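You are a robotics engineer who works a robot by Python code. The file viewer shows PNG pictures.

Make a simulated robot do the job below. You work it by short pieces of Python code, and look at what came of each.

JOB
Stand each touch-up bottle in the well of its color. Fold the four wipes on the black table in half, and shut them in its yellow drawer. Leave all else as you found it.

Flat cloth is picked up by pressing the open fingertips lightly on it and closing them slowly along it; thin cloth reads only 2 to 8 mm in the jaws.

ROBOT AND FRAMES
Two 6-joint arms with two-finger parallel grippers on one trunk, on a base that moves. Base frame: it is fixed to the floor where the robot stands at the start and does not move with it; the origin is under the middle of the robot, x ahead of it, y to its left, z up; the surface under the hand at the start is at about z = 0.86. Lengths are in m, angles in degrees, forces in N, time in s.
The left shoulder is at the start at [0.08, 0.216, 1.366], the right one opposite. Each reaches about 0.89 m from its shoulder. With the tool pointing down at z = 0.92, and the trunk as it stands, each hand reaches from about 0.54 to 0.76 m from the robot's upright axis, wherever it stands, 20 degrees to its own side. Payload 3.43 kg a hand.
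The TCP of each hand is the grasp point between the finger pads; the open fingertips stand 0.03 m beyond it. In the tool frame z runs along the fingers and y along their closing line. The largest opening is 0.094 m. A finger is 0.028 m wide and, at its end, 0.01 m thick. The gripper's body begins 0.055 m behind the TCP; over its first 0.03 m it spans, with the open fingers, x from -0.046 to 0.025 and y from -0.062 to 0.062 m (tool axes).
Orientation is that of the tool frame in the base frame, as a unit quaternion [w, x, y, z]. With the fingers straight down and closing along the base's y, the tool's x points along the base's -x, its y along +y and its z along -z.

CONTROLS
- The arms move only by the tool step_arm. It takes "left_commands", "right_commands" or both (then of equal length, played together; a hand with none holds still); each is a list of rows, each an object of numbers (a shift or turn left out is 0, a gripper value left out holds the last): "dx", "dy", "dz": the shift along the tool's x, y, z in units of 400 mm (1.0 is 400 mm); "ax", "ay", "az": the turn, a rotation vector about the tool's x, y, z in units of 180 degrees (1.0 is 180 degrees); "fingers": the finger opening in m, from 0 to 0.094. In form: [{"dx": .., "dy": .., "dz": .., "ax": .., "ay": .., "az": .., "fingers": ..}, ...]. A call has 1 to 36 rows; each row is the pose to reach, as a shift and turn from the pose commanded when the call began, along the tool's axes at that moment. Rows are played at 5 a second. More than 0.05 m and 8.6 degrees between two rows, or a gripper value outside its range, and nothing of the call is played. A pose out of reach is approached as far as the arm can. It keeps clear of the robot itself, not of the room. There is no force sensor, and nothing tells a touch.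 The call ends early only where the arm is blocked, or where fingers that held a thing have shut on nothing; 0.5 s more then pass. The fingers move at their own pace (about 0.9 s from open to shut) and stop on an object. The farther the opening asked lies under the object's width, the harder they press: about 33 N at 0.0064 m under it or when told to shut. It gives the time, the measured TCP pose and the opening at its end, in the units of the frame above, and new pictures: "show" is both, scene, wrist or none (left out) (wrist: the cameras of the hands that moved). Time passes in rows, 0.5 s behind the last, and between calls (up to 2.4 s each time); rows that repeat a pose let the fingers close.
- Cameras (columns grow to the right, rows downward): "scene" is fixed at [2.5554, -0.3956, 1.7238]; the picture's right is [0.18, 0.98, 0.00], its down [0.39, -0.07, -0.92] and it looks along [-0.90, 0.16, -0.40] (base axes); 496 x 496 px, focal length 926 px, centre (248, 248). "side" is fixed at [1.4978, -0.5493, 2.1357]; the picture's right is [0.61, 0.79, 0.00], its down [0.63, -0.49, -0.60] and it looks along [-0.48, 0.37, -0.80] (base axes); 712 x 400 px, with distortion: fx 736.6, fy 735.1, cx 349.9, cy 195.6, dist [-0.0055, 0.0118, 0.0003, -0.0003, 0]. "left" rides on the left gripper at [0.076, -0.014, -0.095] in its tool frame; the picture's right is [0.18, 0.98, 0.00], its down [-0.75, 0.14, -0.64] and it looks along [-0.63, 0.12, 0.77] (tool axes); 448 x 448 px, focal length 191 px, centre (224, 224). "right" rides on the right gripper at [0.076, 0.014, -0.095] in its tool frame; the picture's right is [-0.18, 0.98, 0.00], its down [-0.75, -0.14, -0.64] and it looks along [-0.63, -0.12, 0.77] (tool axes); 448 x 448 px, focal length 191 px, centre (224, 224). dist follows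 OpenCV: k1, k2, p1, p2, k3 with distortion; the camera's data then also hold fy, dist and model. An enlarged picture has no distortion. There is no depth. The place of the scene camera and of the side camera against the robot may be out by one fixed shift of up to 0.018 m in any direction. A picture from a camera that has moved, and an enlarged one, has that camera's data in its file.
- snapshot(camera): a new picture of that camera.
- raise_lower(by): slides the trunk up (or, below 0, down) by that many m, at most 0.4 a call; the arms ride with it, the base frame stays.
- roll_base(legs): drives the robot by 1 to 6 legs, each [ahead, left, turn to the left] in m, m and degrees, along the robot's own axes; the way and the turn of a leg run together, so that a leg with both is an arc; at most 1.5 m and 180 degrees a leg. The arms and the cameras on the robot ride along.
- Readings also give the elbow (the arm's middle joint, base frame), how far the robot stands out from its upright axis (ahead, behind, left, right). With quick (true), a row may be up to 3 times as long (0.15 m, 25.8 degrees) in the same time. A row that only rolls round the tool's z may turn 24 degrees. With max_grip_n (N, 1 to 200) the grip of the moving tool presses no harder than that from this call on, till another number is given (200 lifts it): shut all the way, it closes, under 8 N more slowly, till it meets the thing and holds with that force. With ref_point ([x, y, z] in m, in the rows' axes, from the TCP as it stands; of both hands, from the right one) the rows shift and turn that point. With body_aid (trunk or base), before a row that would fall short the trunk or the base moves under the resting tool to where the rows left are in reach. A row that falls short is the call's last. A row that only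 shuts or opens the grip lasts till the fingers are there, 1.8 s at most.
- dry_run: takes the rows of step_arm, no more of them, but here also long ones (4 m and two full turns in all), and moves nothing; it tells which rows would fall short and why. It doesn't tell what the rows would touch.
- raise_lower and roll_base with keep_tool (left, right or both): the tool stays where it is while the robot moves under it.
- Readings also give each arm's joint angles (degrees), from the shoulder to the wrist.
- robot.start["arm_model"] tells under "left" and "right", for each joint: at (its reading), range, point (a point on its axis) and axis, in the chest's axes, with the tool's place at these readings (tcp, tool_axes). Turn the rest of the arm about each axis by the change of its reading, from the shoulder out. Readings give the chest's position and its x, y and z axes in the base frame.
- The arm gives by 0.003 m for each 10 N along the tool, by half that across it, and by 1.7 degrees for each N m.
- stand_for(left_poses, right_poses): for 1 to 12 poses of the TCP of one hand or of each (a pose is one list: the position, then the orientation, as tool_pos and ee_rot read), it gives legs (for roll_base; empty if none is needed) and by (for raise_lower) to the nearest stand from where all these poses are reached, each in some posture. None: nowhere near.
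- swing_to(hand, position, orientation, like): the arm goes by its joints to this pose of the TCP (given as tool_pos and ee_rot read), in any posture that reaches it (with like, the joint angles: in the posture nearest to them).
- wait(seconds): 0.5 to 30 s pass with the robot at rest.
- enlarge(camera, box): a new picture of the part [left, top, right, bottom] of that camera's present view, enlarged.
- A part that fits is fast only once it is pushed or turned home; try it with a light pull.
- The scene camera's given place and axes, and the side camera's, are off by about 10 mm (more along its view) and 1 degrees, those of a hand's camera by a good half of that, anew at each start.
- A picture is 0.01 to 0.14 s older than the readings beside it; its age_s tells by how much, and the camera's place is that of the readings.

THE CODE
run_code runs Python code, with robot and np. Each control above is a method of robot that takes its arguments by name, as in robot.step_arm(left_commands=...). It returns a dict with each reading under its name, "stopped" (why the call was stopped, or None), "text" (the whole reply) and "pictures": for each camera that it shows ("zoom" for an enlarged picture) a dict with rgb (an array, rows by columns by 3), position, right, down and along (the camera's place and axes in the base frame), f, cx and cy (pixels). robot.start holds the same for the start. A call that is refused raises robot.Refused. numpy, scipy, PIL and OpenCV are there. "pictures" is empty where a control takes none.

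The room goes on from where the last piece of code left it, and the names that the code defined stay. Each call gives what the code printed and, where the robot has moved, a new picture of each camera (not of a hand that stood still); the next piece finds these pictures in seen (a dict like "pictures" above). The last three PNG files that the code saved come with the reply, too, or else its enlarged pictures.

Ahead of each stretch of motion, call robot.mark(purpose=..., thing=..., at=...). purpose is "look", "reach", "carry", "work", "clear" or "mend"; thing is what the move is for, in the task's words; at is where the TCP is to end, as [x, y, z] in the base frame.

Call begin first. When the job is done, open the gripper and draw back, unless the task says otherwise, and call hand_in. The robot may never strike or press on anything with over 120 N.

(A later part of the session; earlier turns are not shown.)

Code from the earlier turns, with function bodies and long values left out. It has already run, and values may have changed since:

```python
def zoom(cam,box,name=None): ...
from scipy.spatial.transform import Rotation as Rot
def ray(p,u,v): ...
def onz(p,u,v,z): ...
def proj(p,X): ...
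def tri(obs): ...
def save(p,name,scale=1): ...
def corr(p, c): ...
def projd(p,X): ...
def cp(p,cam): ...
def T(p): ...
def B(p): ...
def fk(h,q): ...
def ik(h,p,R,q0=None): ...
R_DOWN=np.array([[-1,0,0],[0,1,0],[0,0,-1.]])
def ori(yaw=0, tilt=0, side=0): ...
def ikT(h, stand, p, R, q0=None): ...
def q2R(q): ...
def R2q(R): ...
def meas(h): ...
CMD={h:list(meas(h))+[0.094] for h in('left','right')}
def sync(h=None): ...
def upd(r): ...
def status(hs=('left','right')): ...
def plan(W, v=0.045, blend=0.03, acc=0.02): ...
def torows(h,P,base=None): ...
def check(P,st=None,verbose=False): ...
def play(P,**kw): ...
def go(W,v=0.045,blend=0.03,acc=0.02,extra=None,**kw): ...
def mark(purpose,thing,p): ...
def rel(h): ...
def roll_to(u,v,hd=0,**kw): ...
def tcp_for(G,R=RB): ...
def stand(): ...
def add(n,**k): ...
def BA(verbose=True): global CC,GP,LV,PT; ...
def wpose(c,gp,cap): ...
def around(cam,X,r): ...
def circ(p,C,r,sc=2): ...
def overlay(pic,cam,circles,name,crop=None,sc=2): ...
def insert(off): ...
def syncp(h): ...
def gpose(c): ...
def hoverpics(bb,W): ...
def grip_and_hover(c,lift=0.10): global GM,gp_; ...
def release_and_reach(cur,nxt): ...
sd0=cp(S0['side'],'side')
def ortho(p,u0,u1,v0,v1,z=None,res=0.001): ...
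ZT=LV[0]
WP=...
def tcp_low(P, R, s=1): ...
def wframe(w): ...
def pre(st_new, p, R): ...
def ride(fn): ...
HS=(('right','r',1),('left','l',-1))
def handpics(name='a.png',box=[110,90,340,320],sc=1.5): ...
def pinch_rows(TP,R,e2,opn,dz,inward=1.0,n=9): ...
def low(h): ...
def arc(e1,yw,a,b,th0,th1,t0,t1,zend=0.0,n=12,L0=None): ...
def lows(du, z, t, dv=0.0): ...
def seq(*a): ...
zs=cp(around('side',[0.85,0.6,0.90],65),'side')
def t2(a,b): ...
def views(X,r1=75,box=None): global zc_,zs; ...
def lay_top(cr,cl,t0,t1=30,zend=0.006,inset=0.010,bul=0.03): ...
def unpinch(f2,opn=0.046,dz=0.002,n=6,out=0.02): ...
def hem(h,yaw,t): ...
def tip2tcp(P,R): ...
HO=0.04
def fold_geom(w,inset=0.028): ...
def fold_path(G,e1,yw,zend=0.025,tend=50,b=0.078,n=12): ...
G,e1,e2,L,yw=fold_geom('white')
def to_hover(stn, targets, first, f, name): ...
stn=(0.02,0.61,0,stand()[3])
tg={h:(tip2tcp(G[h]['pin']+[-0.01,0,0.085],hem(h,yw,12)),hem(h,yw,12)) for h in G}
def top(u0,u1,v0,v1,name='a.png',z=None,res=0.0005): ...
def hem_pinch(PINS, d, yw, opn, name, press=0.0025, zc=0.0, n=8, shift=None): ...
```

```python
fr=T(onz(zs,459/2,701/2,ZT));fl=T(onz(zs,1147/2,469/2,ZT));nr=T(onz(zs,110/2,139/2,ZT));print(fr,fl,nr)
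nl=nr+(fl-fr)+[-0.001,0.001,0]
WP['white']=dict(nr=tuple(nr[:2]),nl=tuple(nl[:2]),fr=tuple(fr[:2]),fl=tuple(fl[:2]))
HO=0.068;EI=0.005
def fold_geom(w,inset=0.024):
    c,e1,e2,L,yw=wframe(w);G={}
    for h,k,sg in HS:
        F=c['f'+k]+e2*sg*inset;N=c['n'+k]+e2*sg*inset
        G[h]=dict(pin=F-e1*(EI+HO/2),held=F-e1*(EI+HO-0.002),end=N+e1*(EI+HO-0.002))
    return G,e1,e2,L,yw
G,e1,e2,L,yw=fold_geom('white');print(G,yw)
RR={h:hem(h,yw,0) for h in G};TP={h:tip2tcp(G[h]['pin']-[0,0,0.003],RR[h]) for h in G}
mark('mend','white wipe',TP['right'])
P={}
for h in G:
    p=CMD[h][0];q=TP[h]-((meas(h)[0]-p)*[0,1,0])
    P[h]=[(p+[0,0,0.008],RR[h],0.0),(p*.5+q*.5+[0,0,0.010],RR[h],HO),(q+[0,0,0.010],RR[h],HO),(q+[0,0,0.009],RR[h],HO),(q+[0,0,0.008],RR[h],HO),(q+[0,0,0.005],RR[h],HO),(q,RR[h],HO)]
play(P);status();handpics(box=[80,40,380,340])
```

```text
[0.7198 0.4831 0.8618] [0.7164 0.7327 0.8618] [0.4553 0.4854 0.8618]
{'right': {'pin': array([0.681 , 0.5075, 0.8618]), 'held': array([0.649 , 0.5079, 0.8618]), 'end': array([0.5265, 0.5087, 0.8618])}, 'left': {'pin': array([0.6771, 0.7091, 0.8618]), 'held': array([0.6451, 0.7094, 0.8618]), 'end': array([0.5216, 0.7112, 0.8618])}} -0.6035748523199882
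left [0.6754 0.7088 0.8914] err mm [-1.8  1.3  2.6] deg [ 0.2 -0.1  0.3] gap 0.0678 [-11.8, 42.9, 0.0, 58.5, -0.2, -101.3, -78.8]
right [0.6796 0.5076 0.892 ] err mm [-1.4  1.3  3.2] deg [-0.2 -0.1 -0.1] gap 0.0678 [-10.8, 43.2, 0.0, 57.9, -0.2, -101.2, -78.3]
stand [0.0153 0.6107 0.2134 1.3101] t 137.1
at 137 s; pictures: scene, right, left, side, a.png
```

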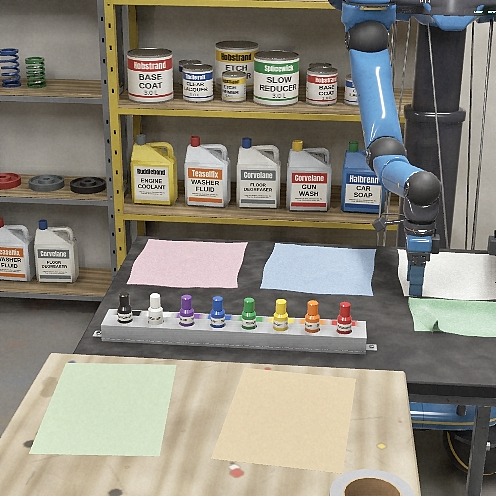

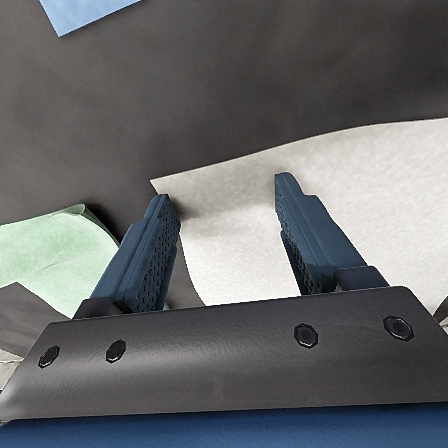

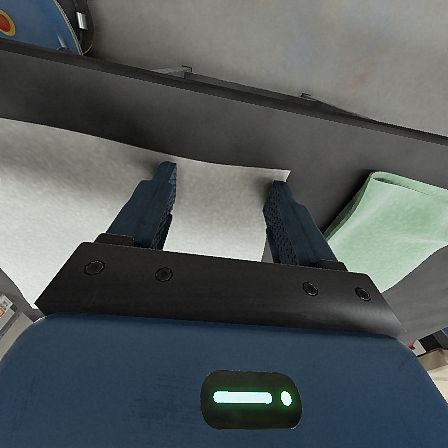

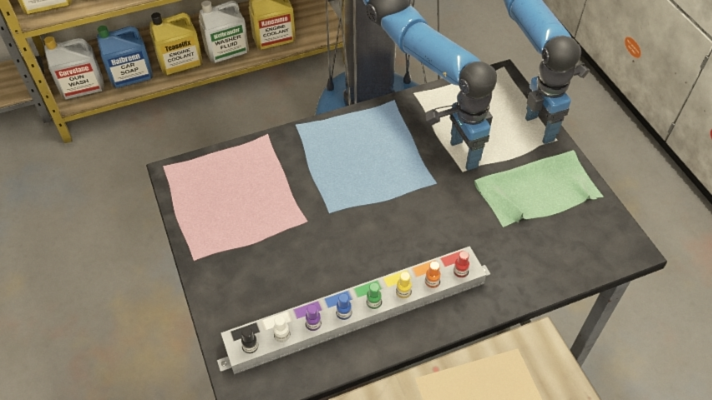

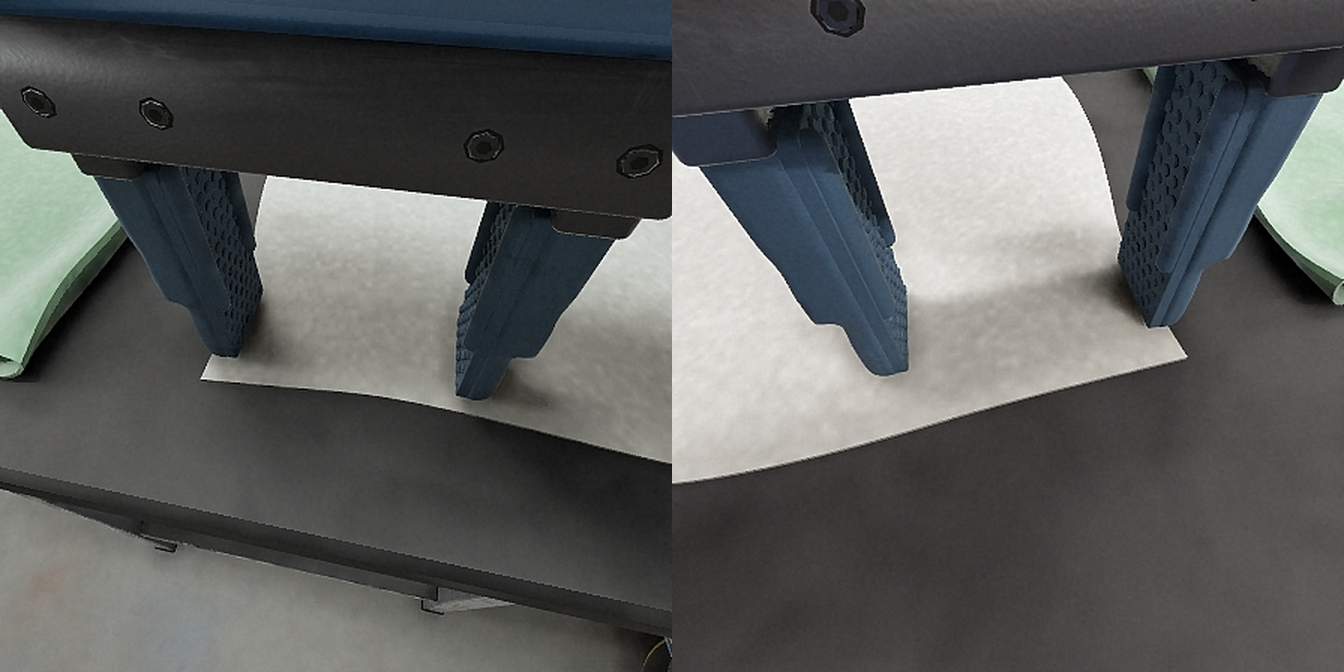

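```python
Q0={h:CMD[h][0].copy() for h in G}
mark('work','white wipe',Q0['right']-e1*0.032)
fs=np.linspace(HO,0.038,7)[1:]
play({h:[(Q0[h]-e1*(HO-f)/2*(i/(i+1)),RR[h],float(f)) for i,f in enumerate(fs)]+[(Q0[h]-e1*(HO-0.038)/2,RR[h],0.038)] for h in G});status()
handpics(box=[80,40,380,340]);views([0.66,0.6,0.89],55)
```

```text
left [0.6608 0.709  0.8914] err mm [-1.3  1.4  2.6] deg [ 0.  -0.2  0.4] gap 0.0359 [-12.0, 39.8, 0.0, 64.2, 0.0, -103.9, -78.4]
right [0.6656 0.5079 0.8921] err mm [-0.4  1.4  3.3] deg [ 0.  -0.3 -0.1] gap 0.0362 [-11.0, 40.1, 0.0, 63.9, -0.1, -103.6, -78.1]
stand [0.0159 0.6108 0.2189 1.3101] t 140.0
at 140 s; pictures: scene, right, left, side, a.png, b.png, c.png
```

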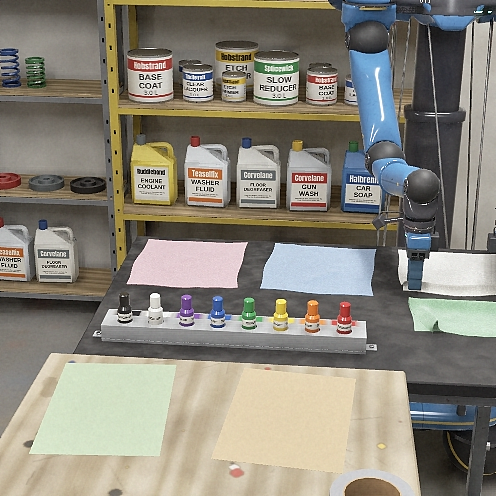

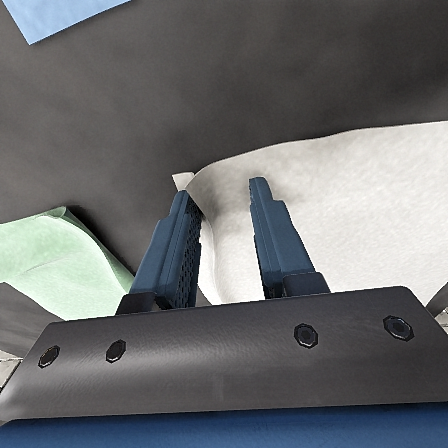

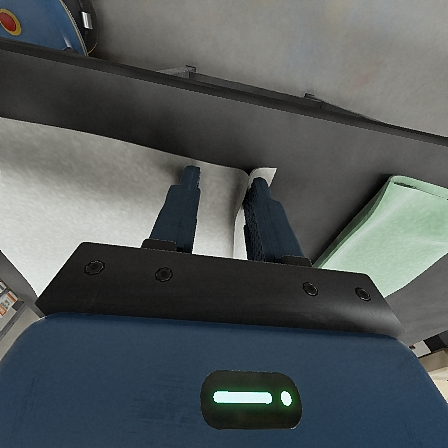

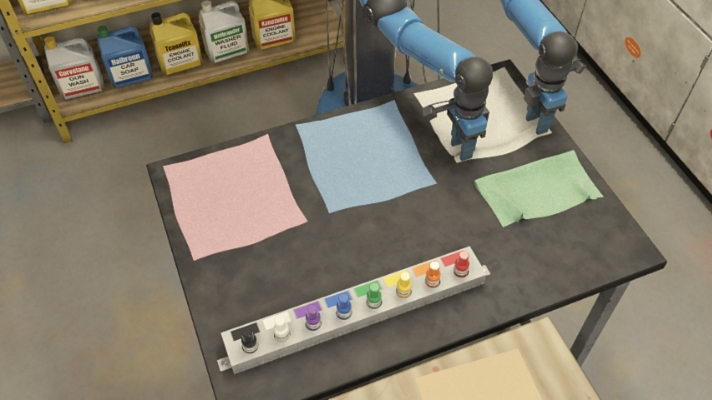

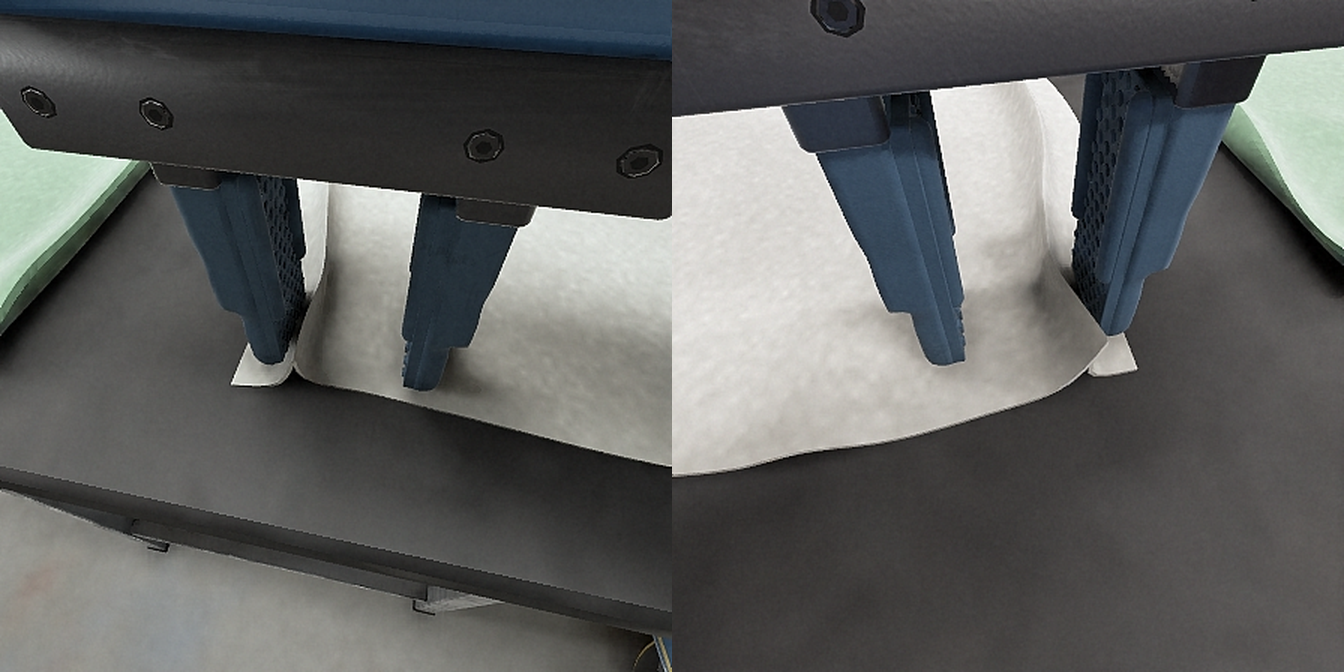

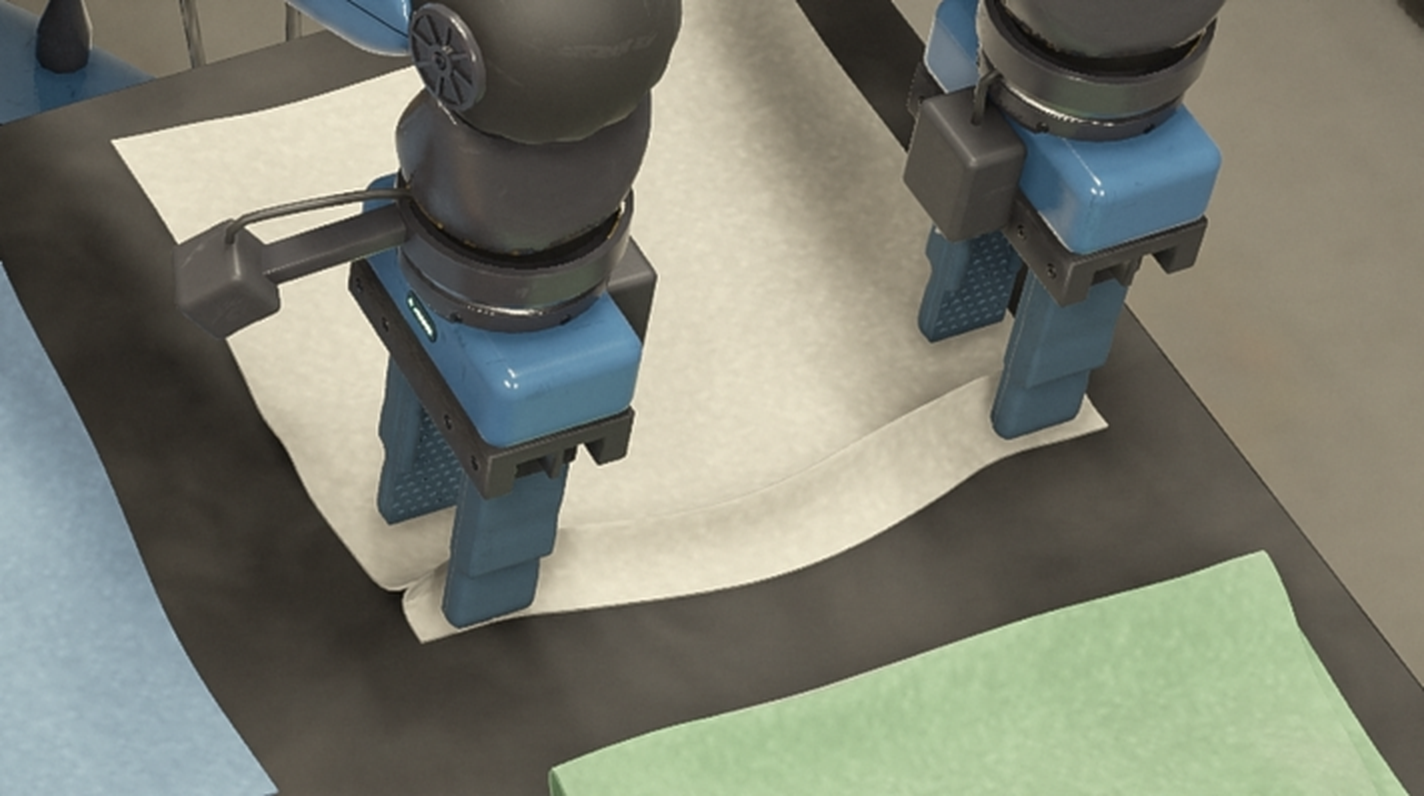

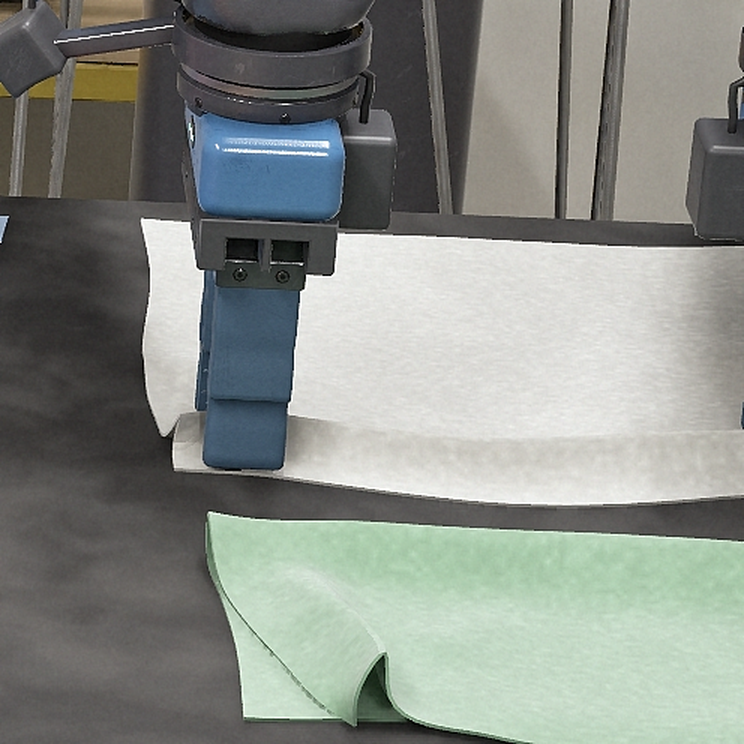

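```python
Q1={h:CMD[h][0].copy() for h in G}
fs=[0.031,0.024,0.017,0.010,0.0,0.0,0.0];sh=[0.001,0.004,0.008,0.011,0.014,0.016,0.016]
play({h:[(Q1[h]-e1*s,RR[h],float(f)) for s,f in zip(sh,fs)] for h in G});status()
handpics(box=[80,40,380,340]);views([0.62,0.6,0.89],55)
```

```text
left [0.6462 0.7086 0.8915] err mm [0.  0.8 2.7] deg [ 0.  -0.3  0.4] gap 0.0035 [-12.4, 36.8, 0.0, 69.6, -0.2, -106.1, -78.0]
right [0.6501 0.5087 0.892 ] err mm [0.1 2.1 3.2] deg [ 0.1 -0.5  0.1] gap 0.003 [-11.4, 37.0, 0.0, 69.5, -0.1, -105.9, -77.8]
stand [0.0164 0.6107 0.2134 1.3101] t 142.2
at 142 s; pictures: scene, right, left, side, a.png, b.png, c.png
```

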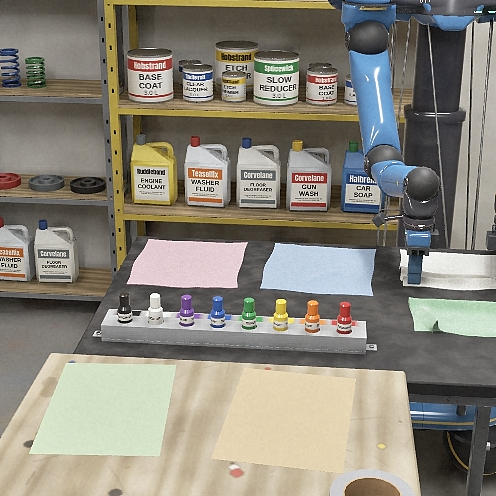

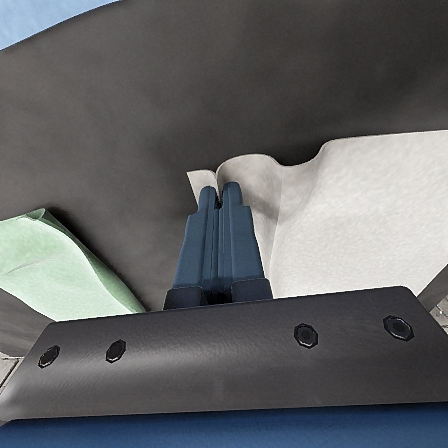

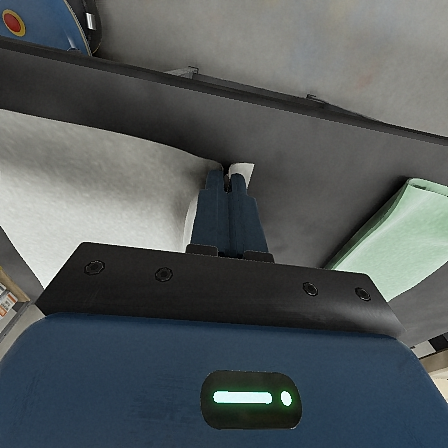

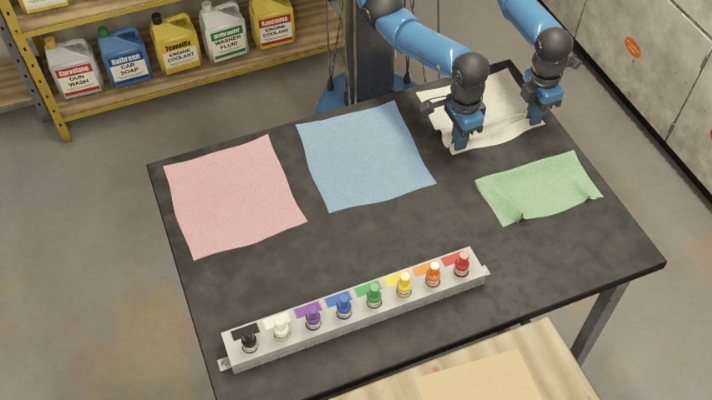

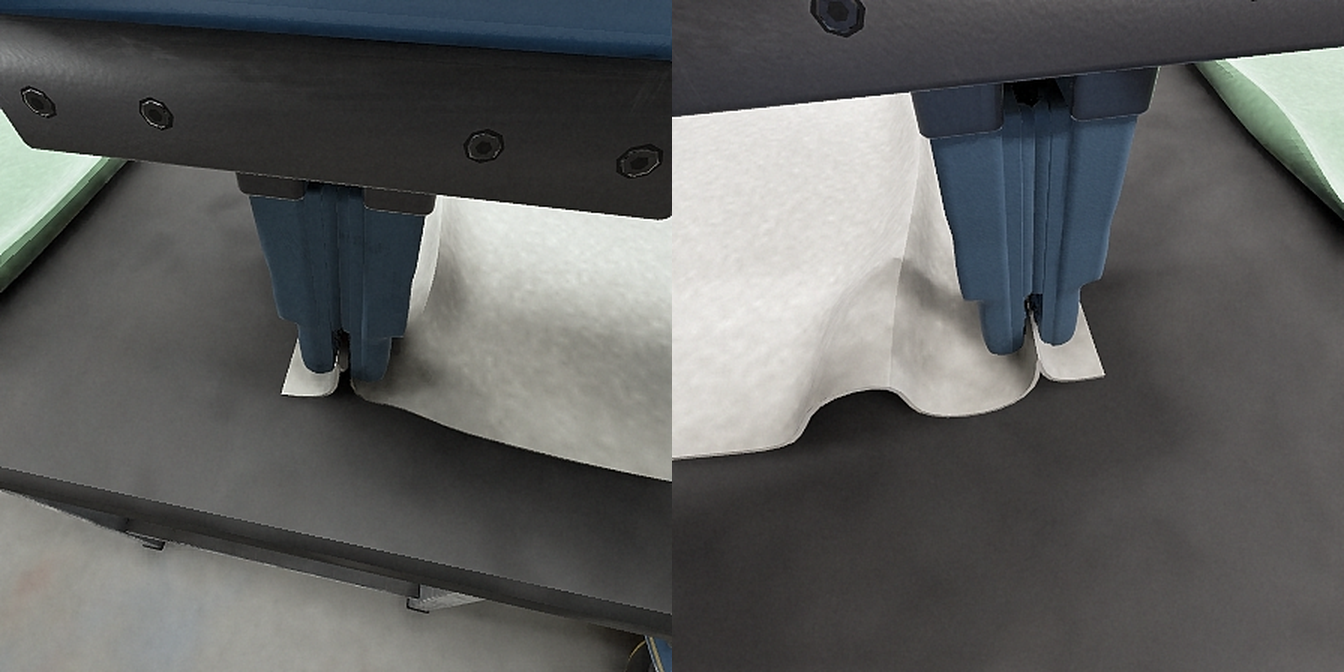

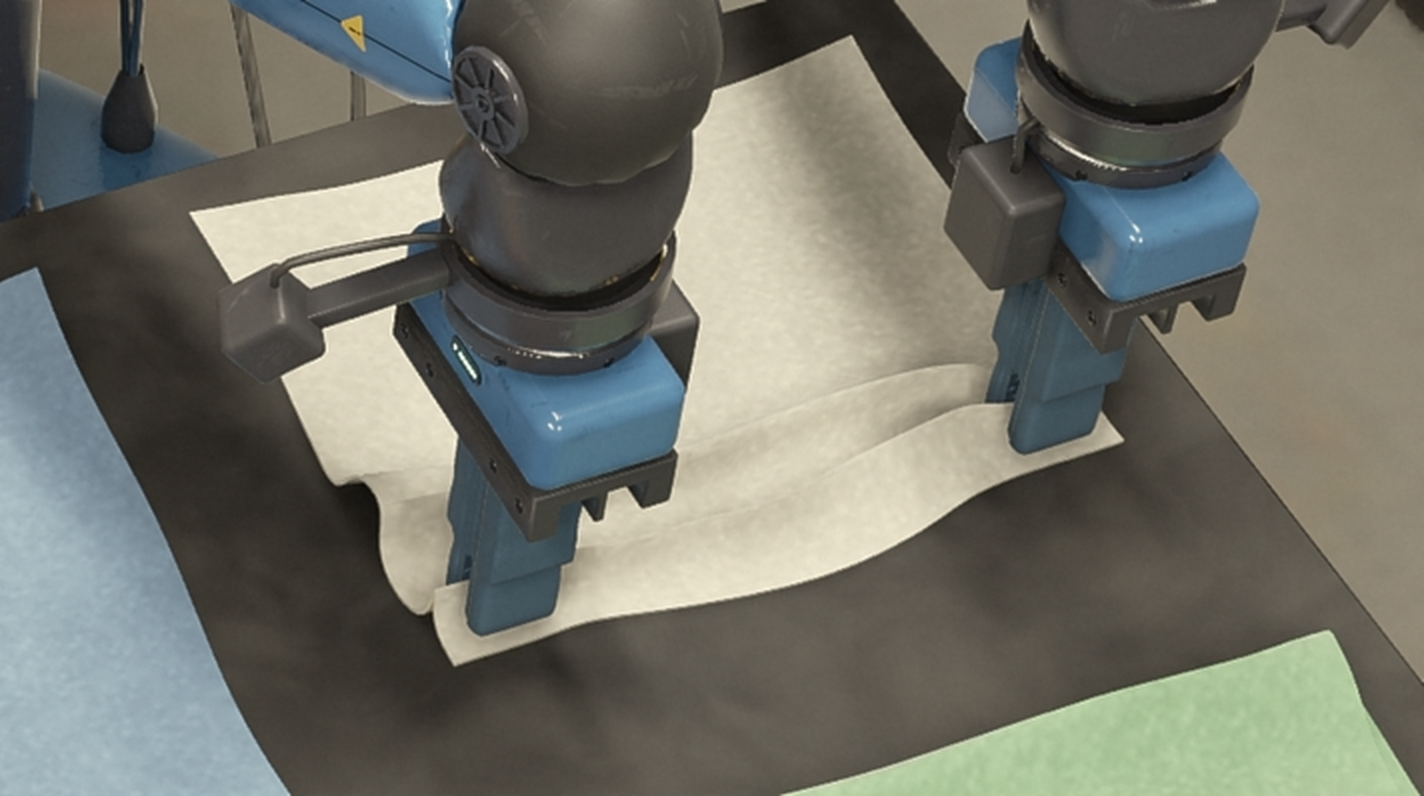

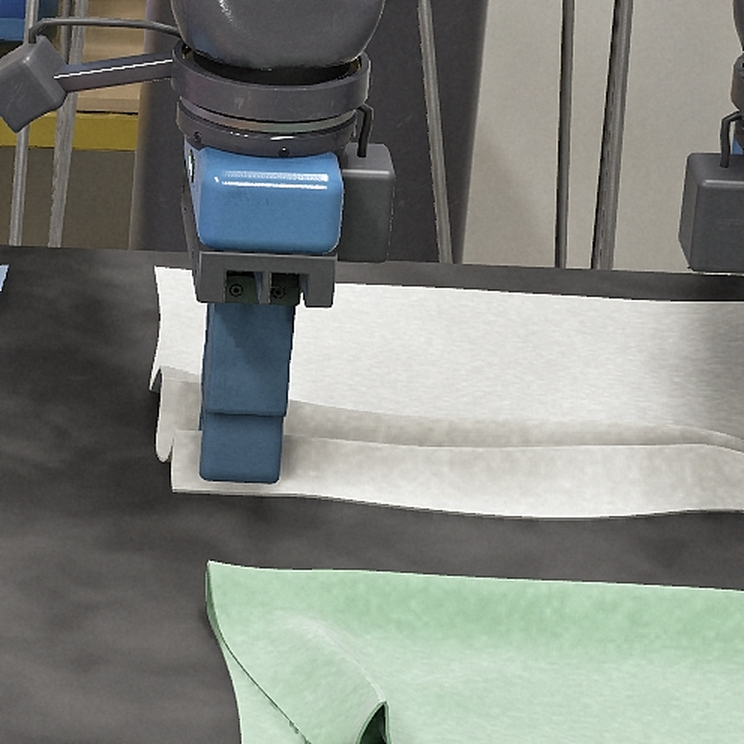

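```python
nr=T(onz(zs,190/2,213/2,ZT));nl=T(onz(zs,852/2,36/2,ZT));print(nr,nl)
def tip(h): return CMD[h][0]+CMD[h][1][:,2]*0.03
for h,N,m in(('right',nr,0.060),('left',nl,0.068)):
    s=tip(h);s[2]=ZT;G[h]['held']=s;G[h]['end']=s+e1*((N-s)@e1+m)
print(G)
Wf=fold_path(G,e1,yw,zend=0.028,tend=50,b=0.055)
P=plan(Wf,v=0.022,blend=0.02,acc=0.01);assert check(P,verbose=True)
mark('work','white wipe',Wf['right'][-1][0]);play(P);status()
handpics(box=[40,0,400,360]);views([0.54,0.6,0.89],55)
```

```text
[0.4547 0.4912 0.8618] [0.4623 0.7424 0.8618]
{'right': {'pin': array([0.681 , 0.5075, 0.8618]), 'held': array([0.65  , 0.5067, 0.8618]), 'end': array([0.5149, 0.5081, 0.8618])}, 'left': {'pin': array([0.6771, 0.7091, 0.8618]), 'held': array([0.6461, 0.7078, 0.8618]), 'end': array([0.53  , 0.7091, 0.8618])}}
right rows 16 worst 0.0 min [ -26.  -12.    0.   71.  -21. -108.  -78.] max [-11.  36.   0. 128.  -0. -68. -64.] elbow z 0.946
left rows 16 worst 0.0 min [ -25.  -10.    0.   71.  -20. -108.  -78.] max [-13.  36.   0. 125.  -0. -67. -66.] elbow z 0.946
left [0.5056 0.7079 0.91  ] err mm [-1.4 -1.4  1. ] deg [0.3 0.4 0.5] gap 0.0035 [-25.4, -9.6, 0.0, 123.8, -20.5, -68.7, -65.6]
right [0.4907 0.5085 0.91  ] err mm [-1.3  0.1  1. ] deg [0.3 0.1 0. ] gap 0.003 [-25.5, -12.5, 0.0, 126.3, -21.3, -68.3, -63.9]
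stand [0.0163 0.6107 0.2189 1.3101] t 146.6
at 147 s; pictures: scene, right, left, side, a.png, b.png, c.png
```

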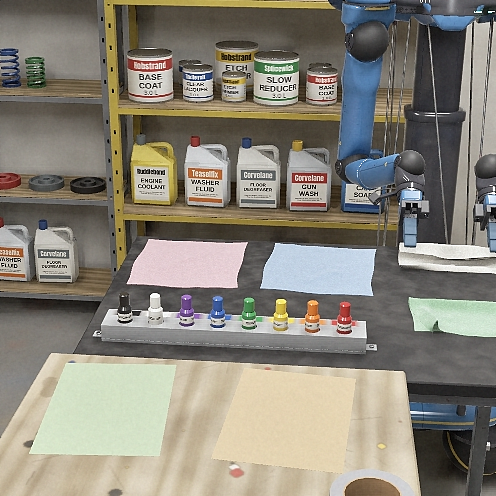

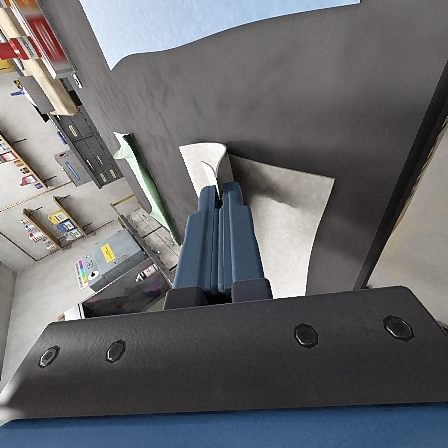

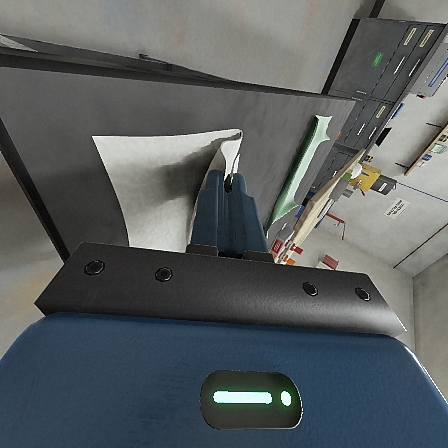

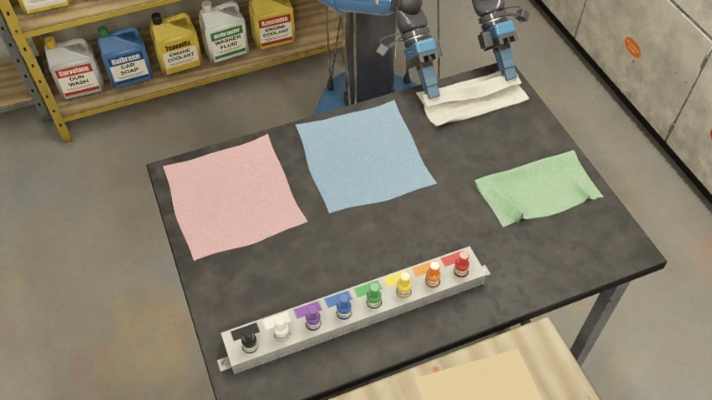

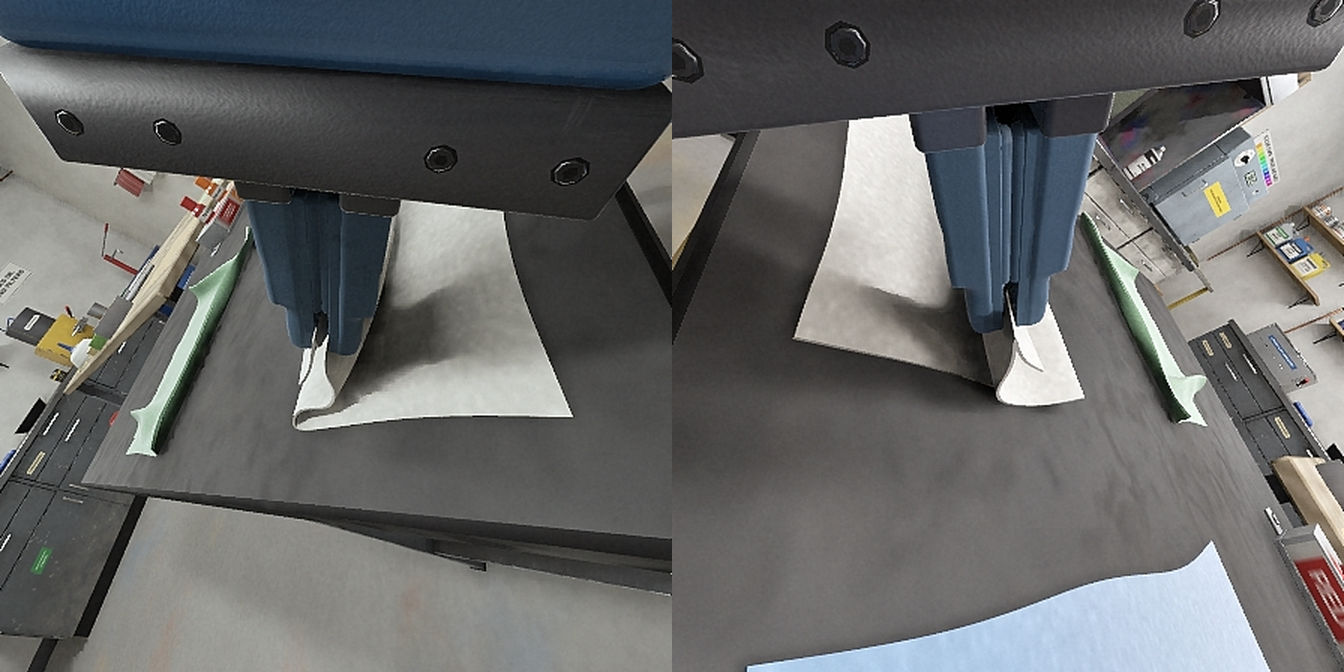

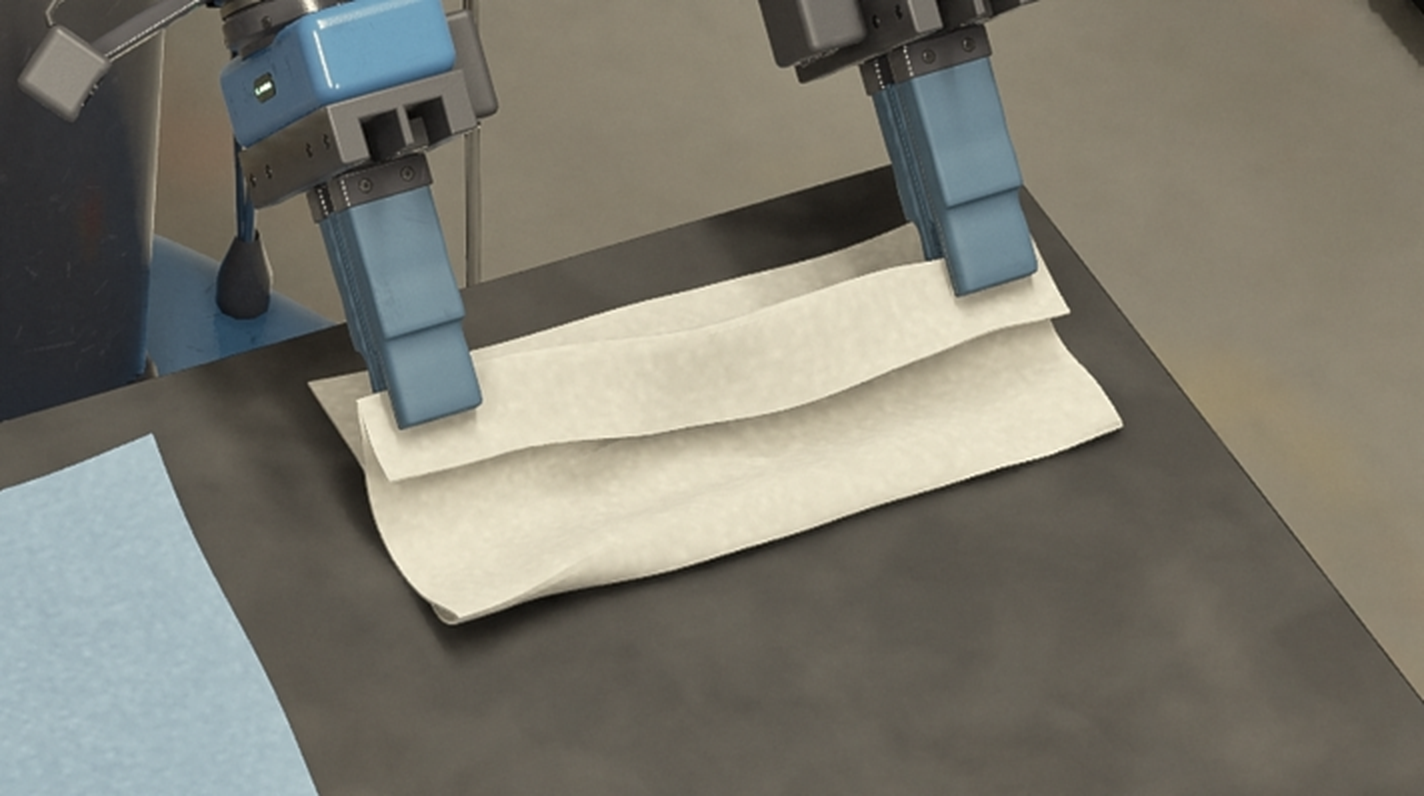

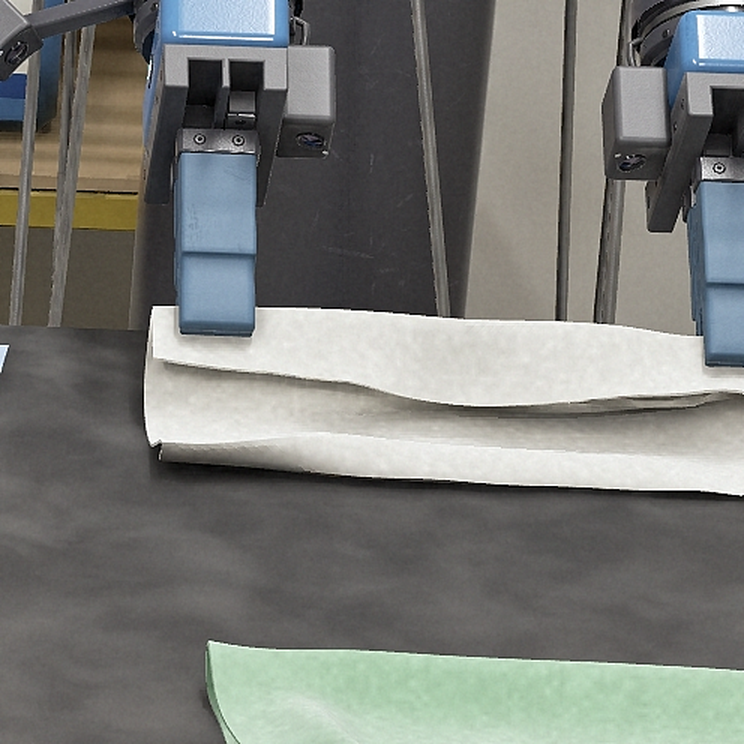

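```python
print('crease r',t2((452,622),(161,458)),'near r',T(onz(zs,308/2,383/2,ZT)),'crease l',T(onz(zs,1121/2,428/2,ZT+0.004)))
print('hem corner',t2((390,481),(155,357)),'fin top',t2((358,400),(152,307)),tip('right'),tip('left'))
pl=cp(seen['left'],'left');print('near l',T(onz(pl,92.5,136,ZT)),'crease l',T(onz(pl,242,131,ZT+0.004)))
```

```text
crease r (array([0.5786, 0.4858, 0.0051]), array([0.0004, 0.0004])) near r [0.4567 0.4913 0.8618] crease l [0.5819 0.7337 0.8658]
hem corner (array([0.5316, 0.4844, 0.0269]), array([0.0002, 0.0002])) fin top (array([0.5029, 0.485 , 0.0366]), array([0.0005, 0.0005])) [0.5149 0.5081 0.8898] [0.53   0.7091 0.8898]
near l [0.4591 0.7423 0.8618] crease l [0.5748 0.7358 0.8658]
at 147 s; pictures: none, as the robot has not moved
```

```python
Wd={}
for h,N,m in(('right',0.457,0.047),('left',0.460,0.063)):
    v_=tip(h)[1];r_=0.1365-m;cu=N+0.133
    pts=[(cu-r_*0.62,r_*0.80,44),(cu+0.012,r_+0.002,30),(cu-r_*0.55,r_*0.80,42),(cu-r_*0.90,0.030,52)]
    Wd[h]=[(tip2tcp([u,v_,ZT+z],hem(h,yw,t)),hem(h,yw,t),0.0) for u,z,t in pts]
P=plan(Wd,v=0.022,blend=[0.025,0.004,0.025,0],acc=0.01);assert check(P,verbose=True)
mark('mend','white wipe',Wd['right'][-1][0]);play(P);status()
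handpics(box=[40,0,400,360]);views([0.54,0.6,0.89],55)
```

```text
right rows 14 worst 0.0 min [ -27.  -14.    0.  115.  -23. -102.  -77.] max [-16.  16.   0. 128.  -9. -66. -62.] elbow z 0.946
left rows 14 worst 0.0 min [-25. -11.   0. 113. -21. -99. -77.] max [-17.  16.   0. 125.  -8. -65. -65.] elbow z 0.946
left [0.5018 0.7078 0.912 ] err mm [-1.4 -1.6  1.8] deg [-0.1  0.2  0.4] gap 0.0035 [-25.9, -11.1, 0.0, 124.4, -21.7, -66.0, -64.3]
right [0.4844 0.5085 0.9109] err mm [-1.4  0.2  0.7] deg [0.2 0.  0.1] gap 0.003 [-26.6, -14.4, 0.0, 126.9, -23.3, -65.6, -62.2]
stand [0.0159 0.6108 0.2189 1.3101] t 150.4
at 150 s; pictures: scene, right, left, side, a.png, b.png, c.png
```

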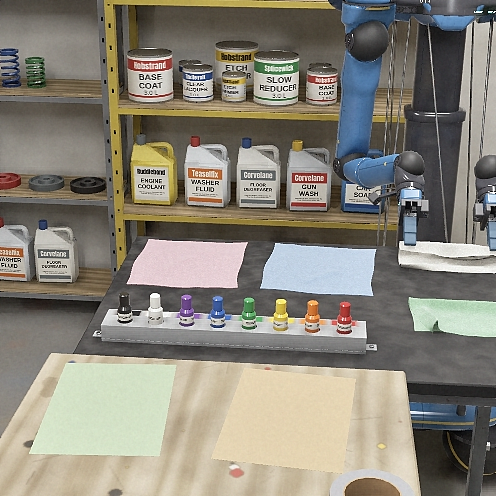

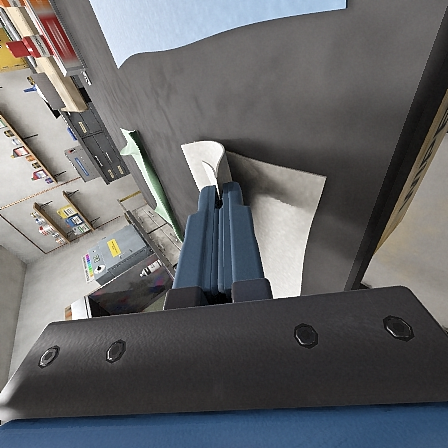

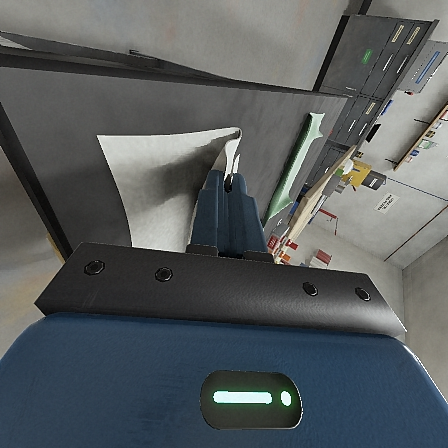

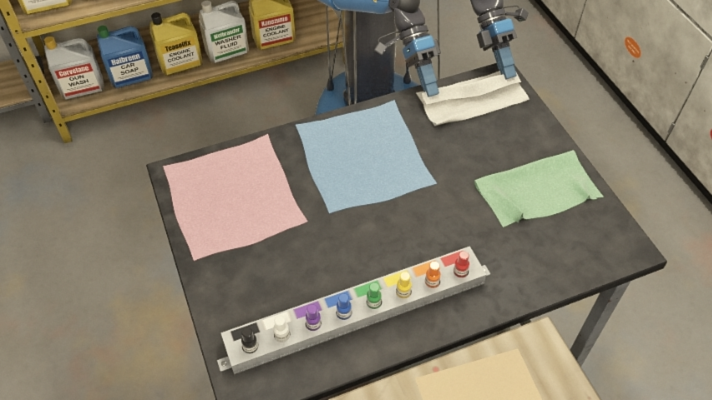

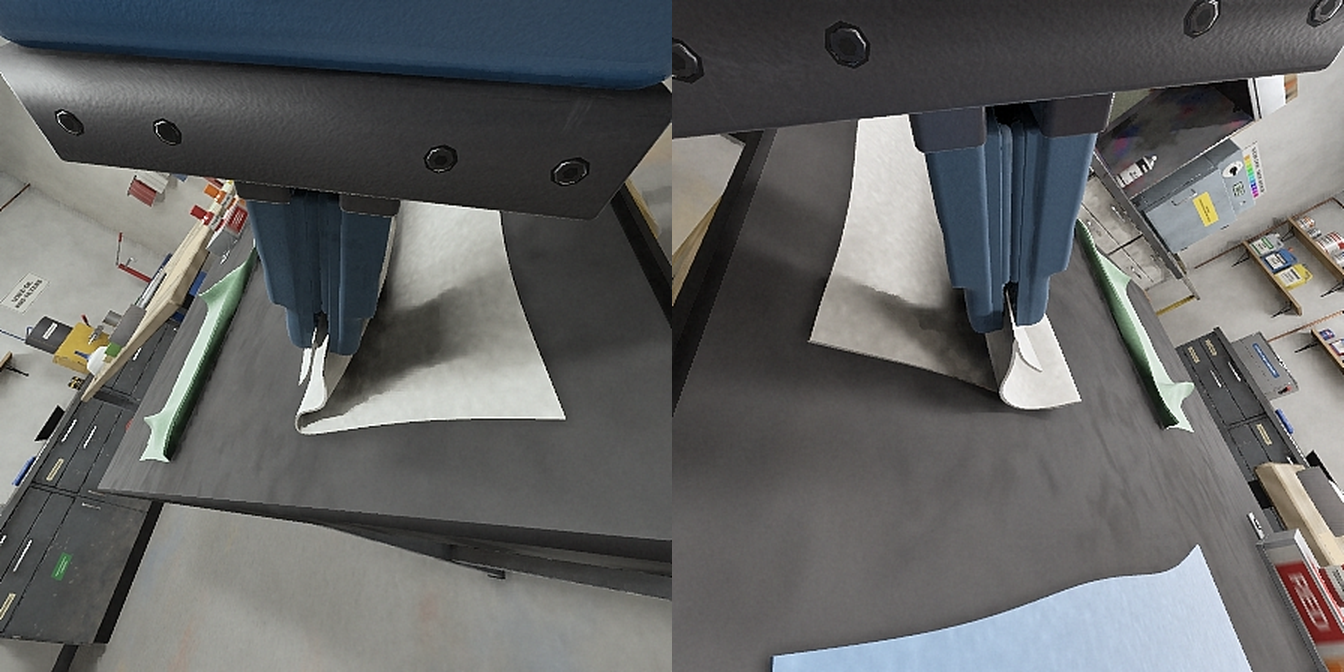

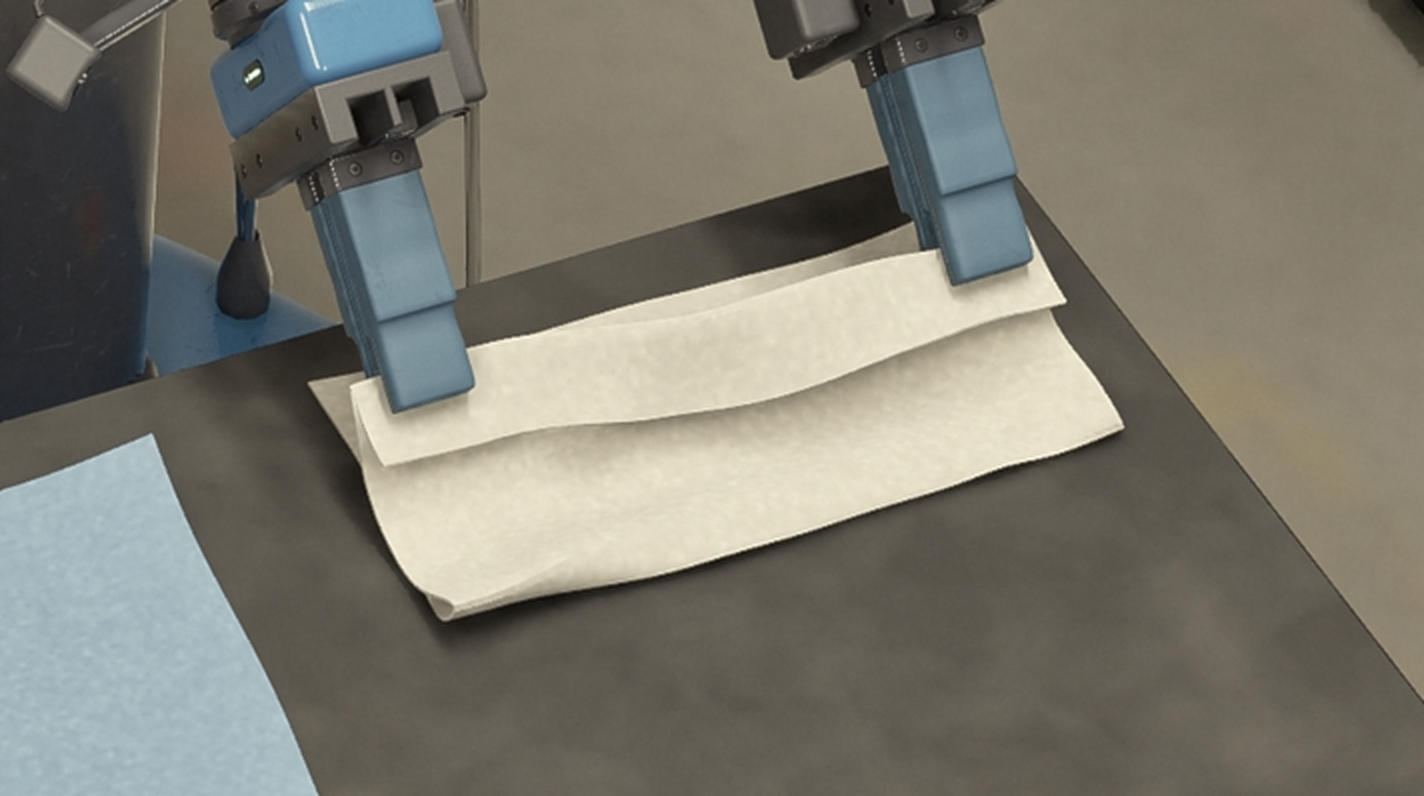

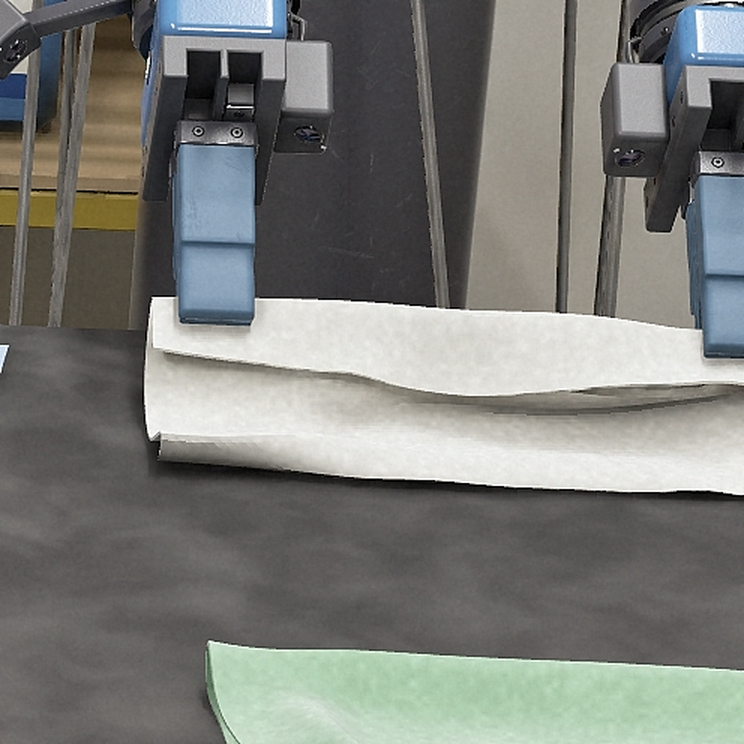

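```python
def hem_release(e1,name):
    P={}
    for h in ('right','left'):
        p,R,_=CMD[h]
        P[h]=[(p,R,0.026),(p,R,0.026),(p,R,0.026)]+[(p-e1*a+[0,0,b],R,0.026) for a,b in((0.006,-0.002),(0.016,-0.005),(0.028,-0.006),(0.040,-0.004),(0.050,0.002),(0.056,0.012))]
    assert check(P,verbose=True)
    mark('clear',name,P['right'][-1][0]);play(P);status()
hem_release(e1,'white wipe')
handpics(box=[40,0,400,360]);views([0.52,0.6,0.88],55)
```

```text
right rows 9 worst 0.0 min [-34. -22.   0. 127. -29. -69. -62.] max [-26. -14.   0. 135. -23. -65. -56.] elbow z 0.95
left rows 9 worst 0.0 min [-31. -19.   0. 124. -26. -68. -65.] max [-25. -11.   0. 133. -21. -64. -60.] elbow z 0.948
left [0.4455 0.7086 0.9237] err mm [-1.7 -1.3  1.5] deg [-0.1  0.3  0.3] gap 0.0265 [-32.0, -18.9, 0.0, 132.9, -26.1, -69.0, -59.1]
right [0.4281 0.5083 0.9227] err mm [-1.7 -0.7  0.5] deg [0.2 0.  0.1] gap 0.0259 [-33.6, -22.2, 0.0, 134.9, -28.4, -68.7, -55.9]
stand [0.0161 0.6108 0.2189 1.3101] t 153.2
at 153 s; pictures: scene, right, left, side, a.png, b.png, c.png
```

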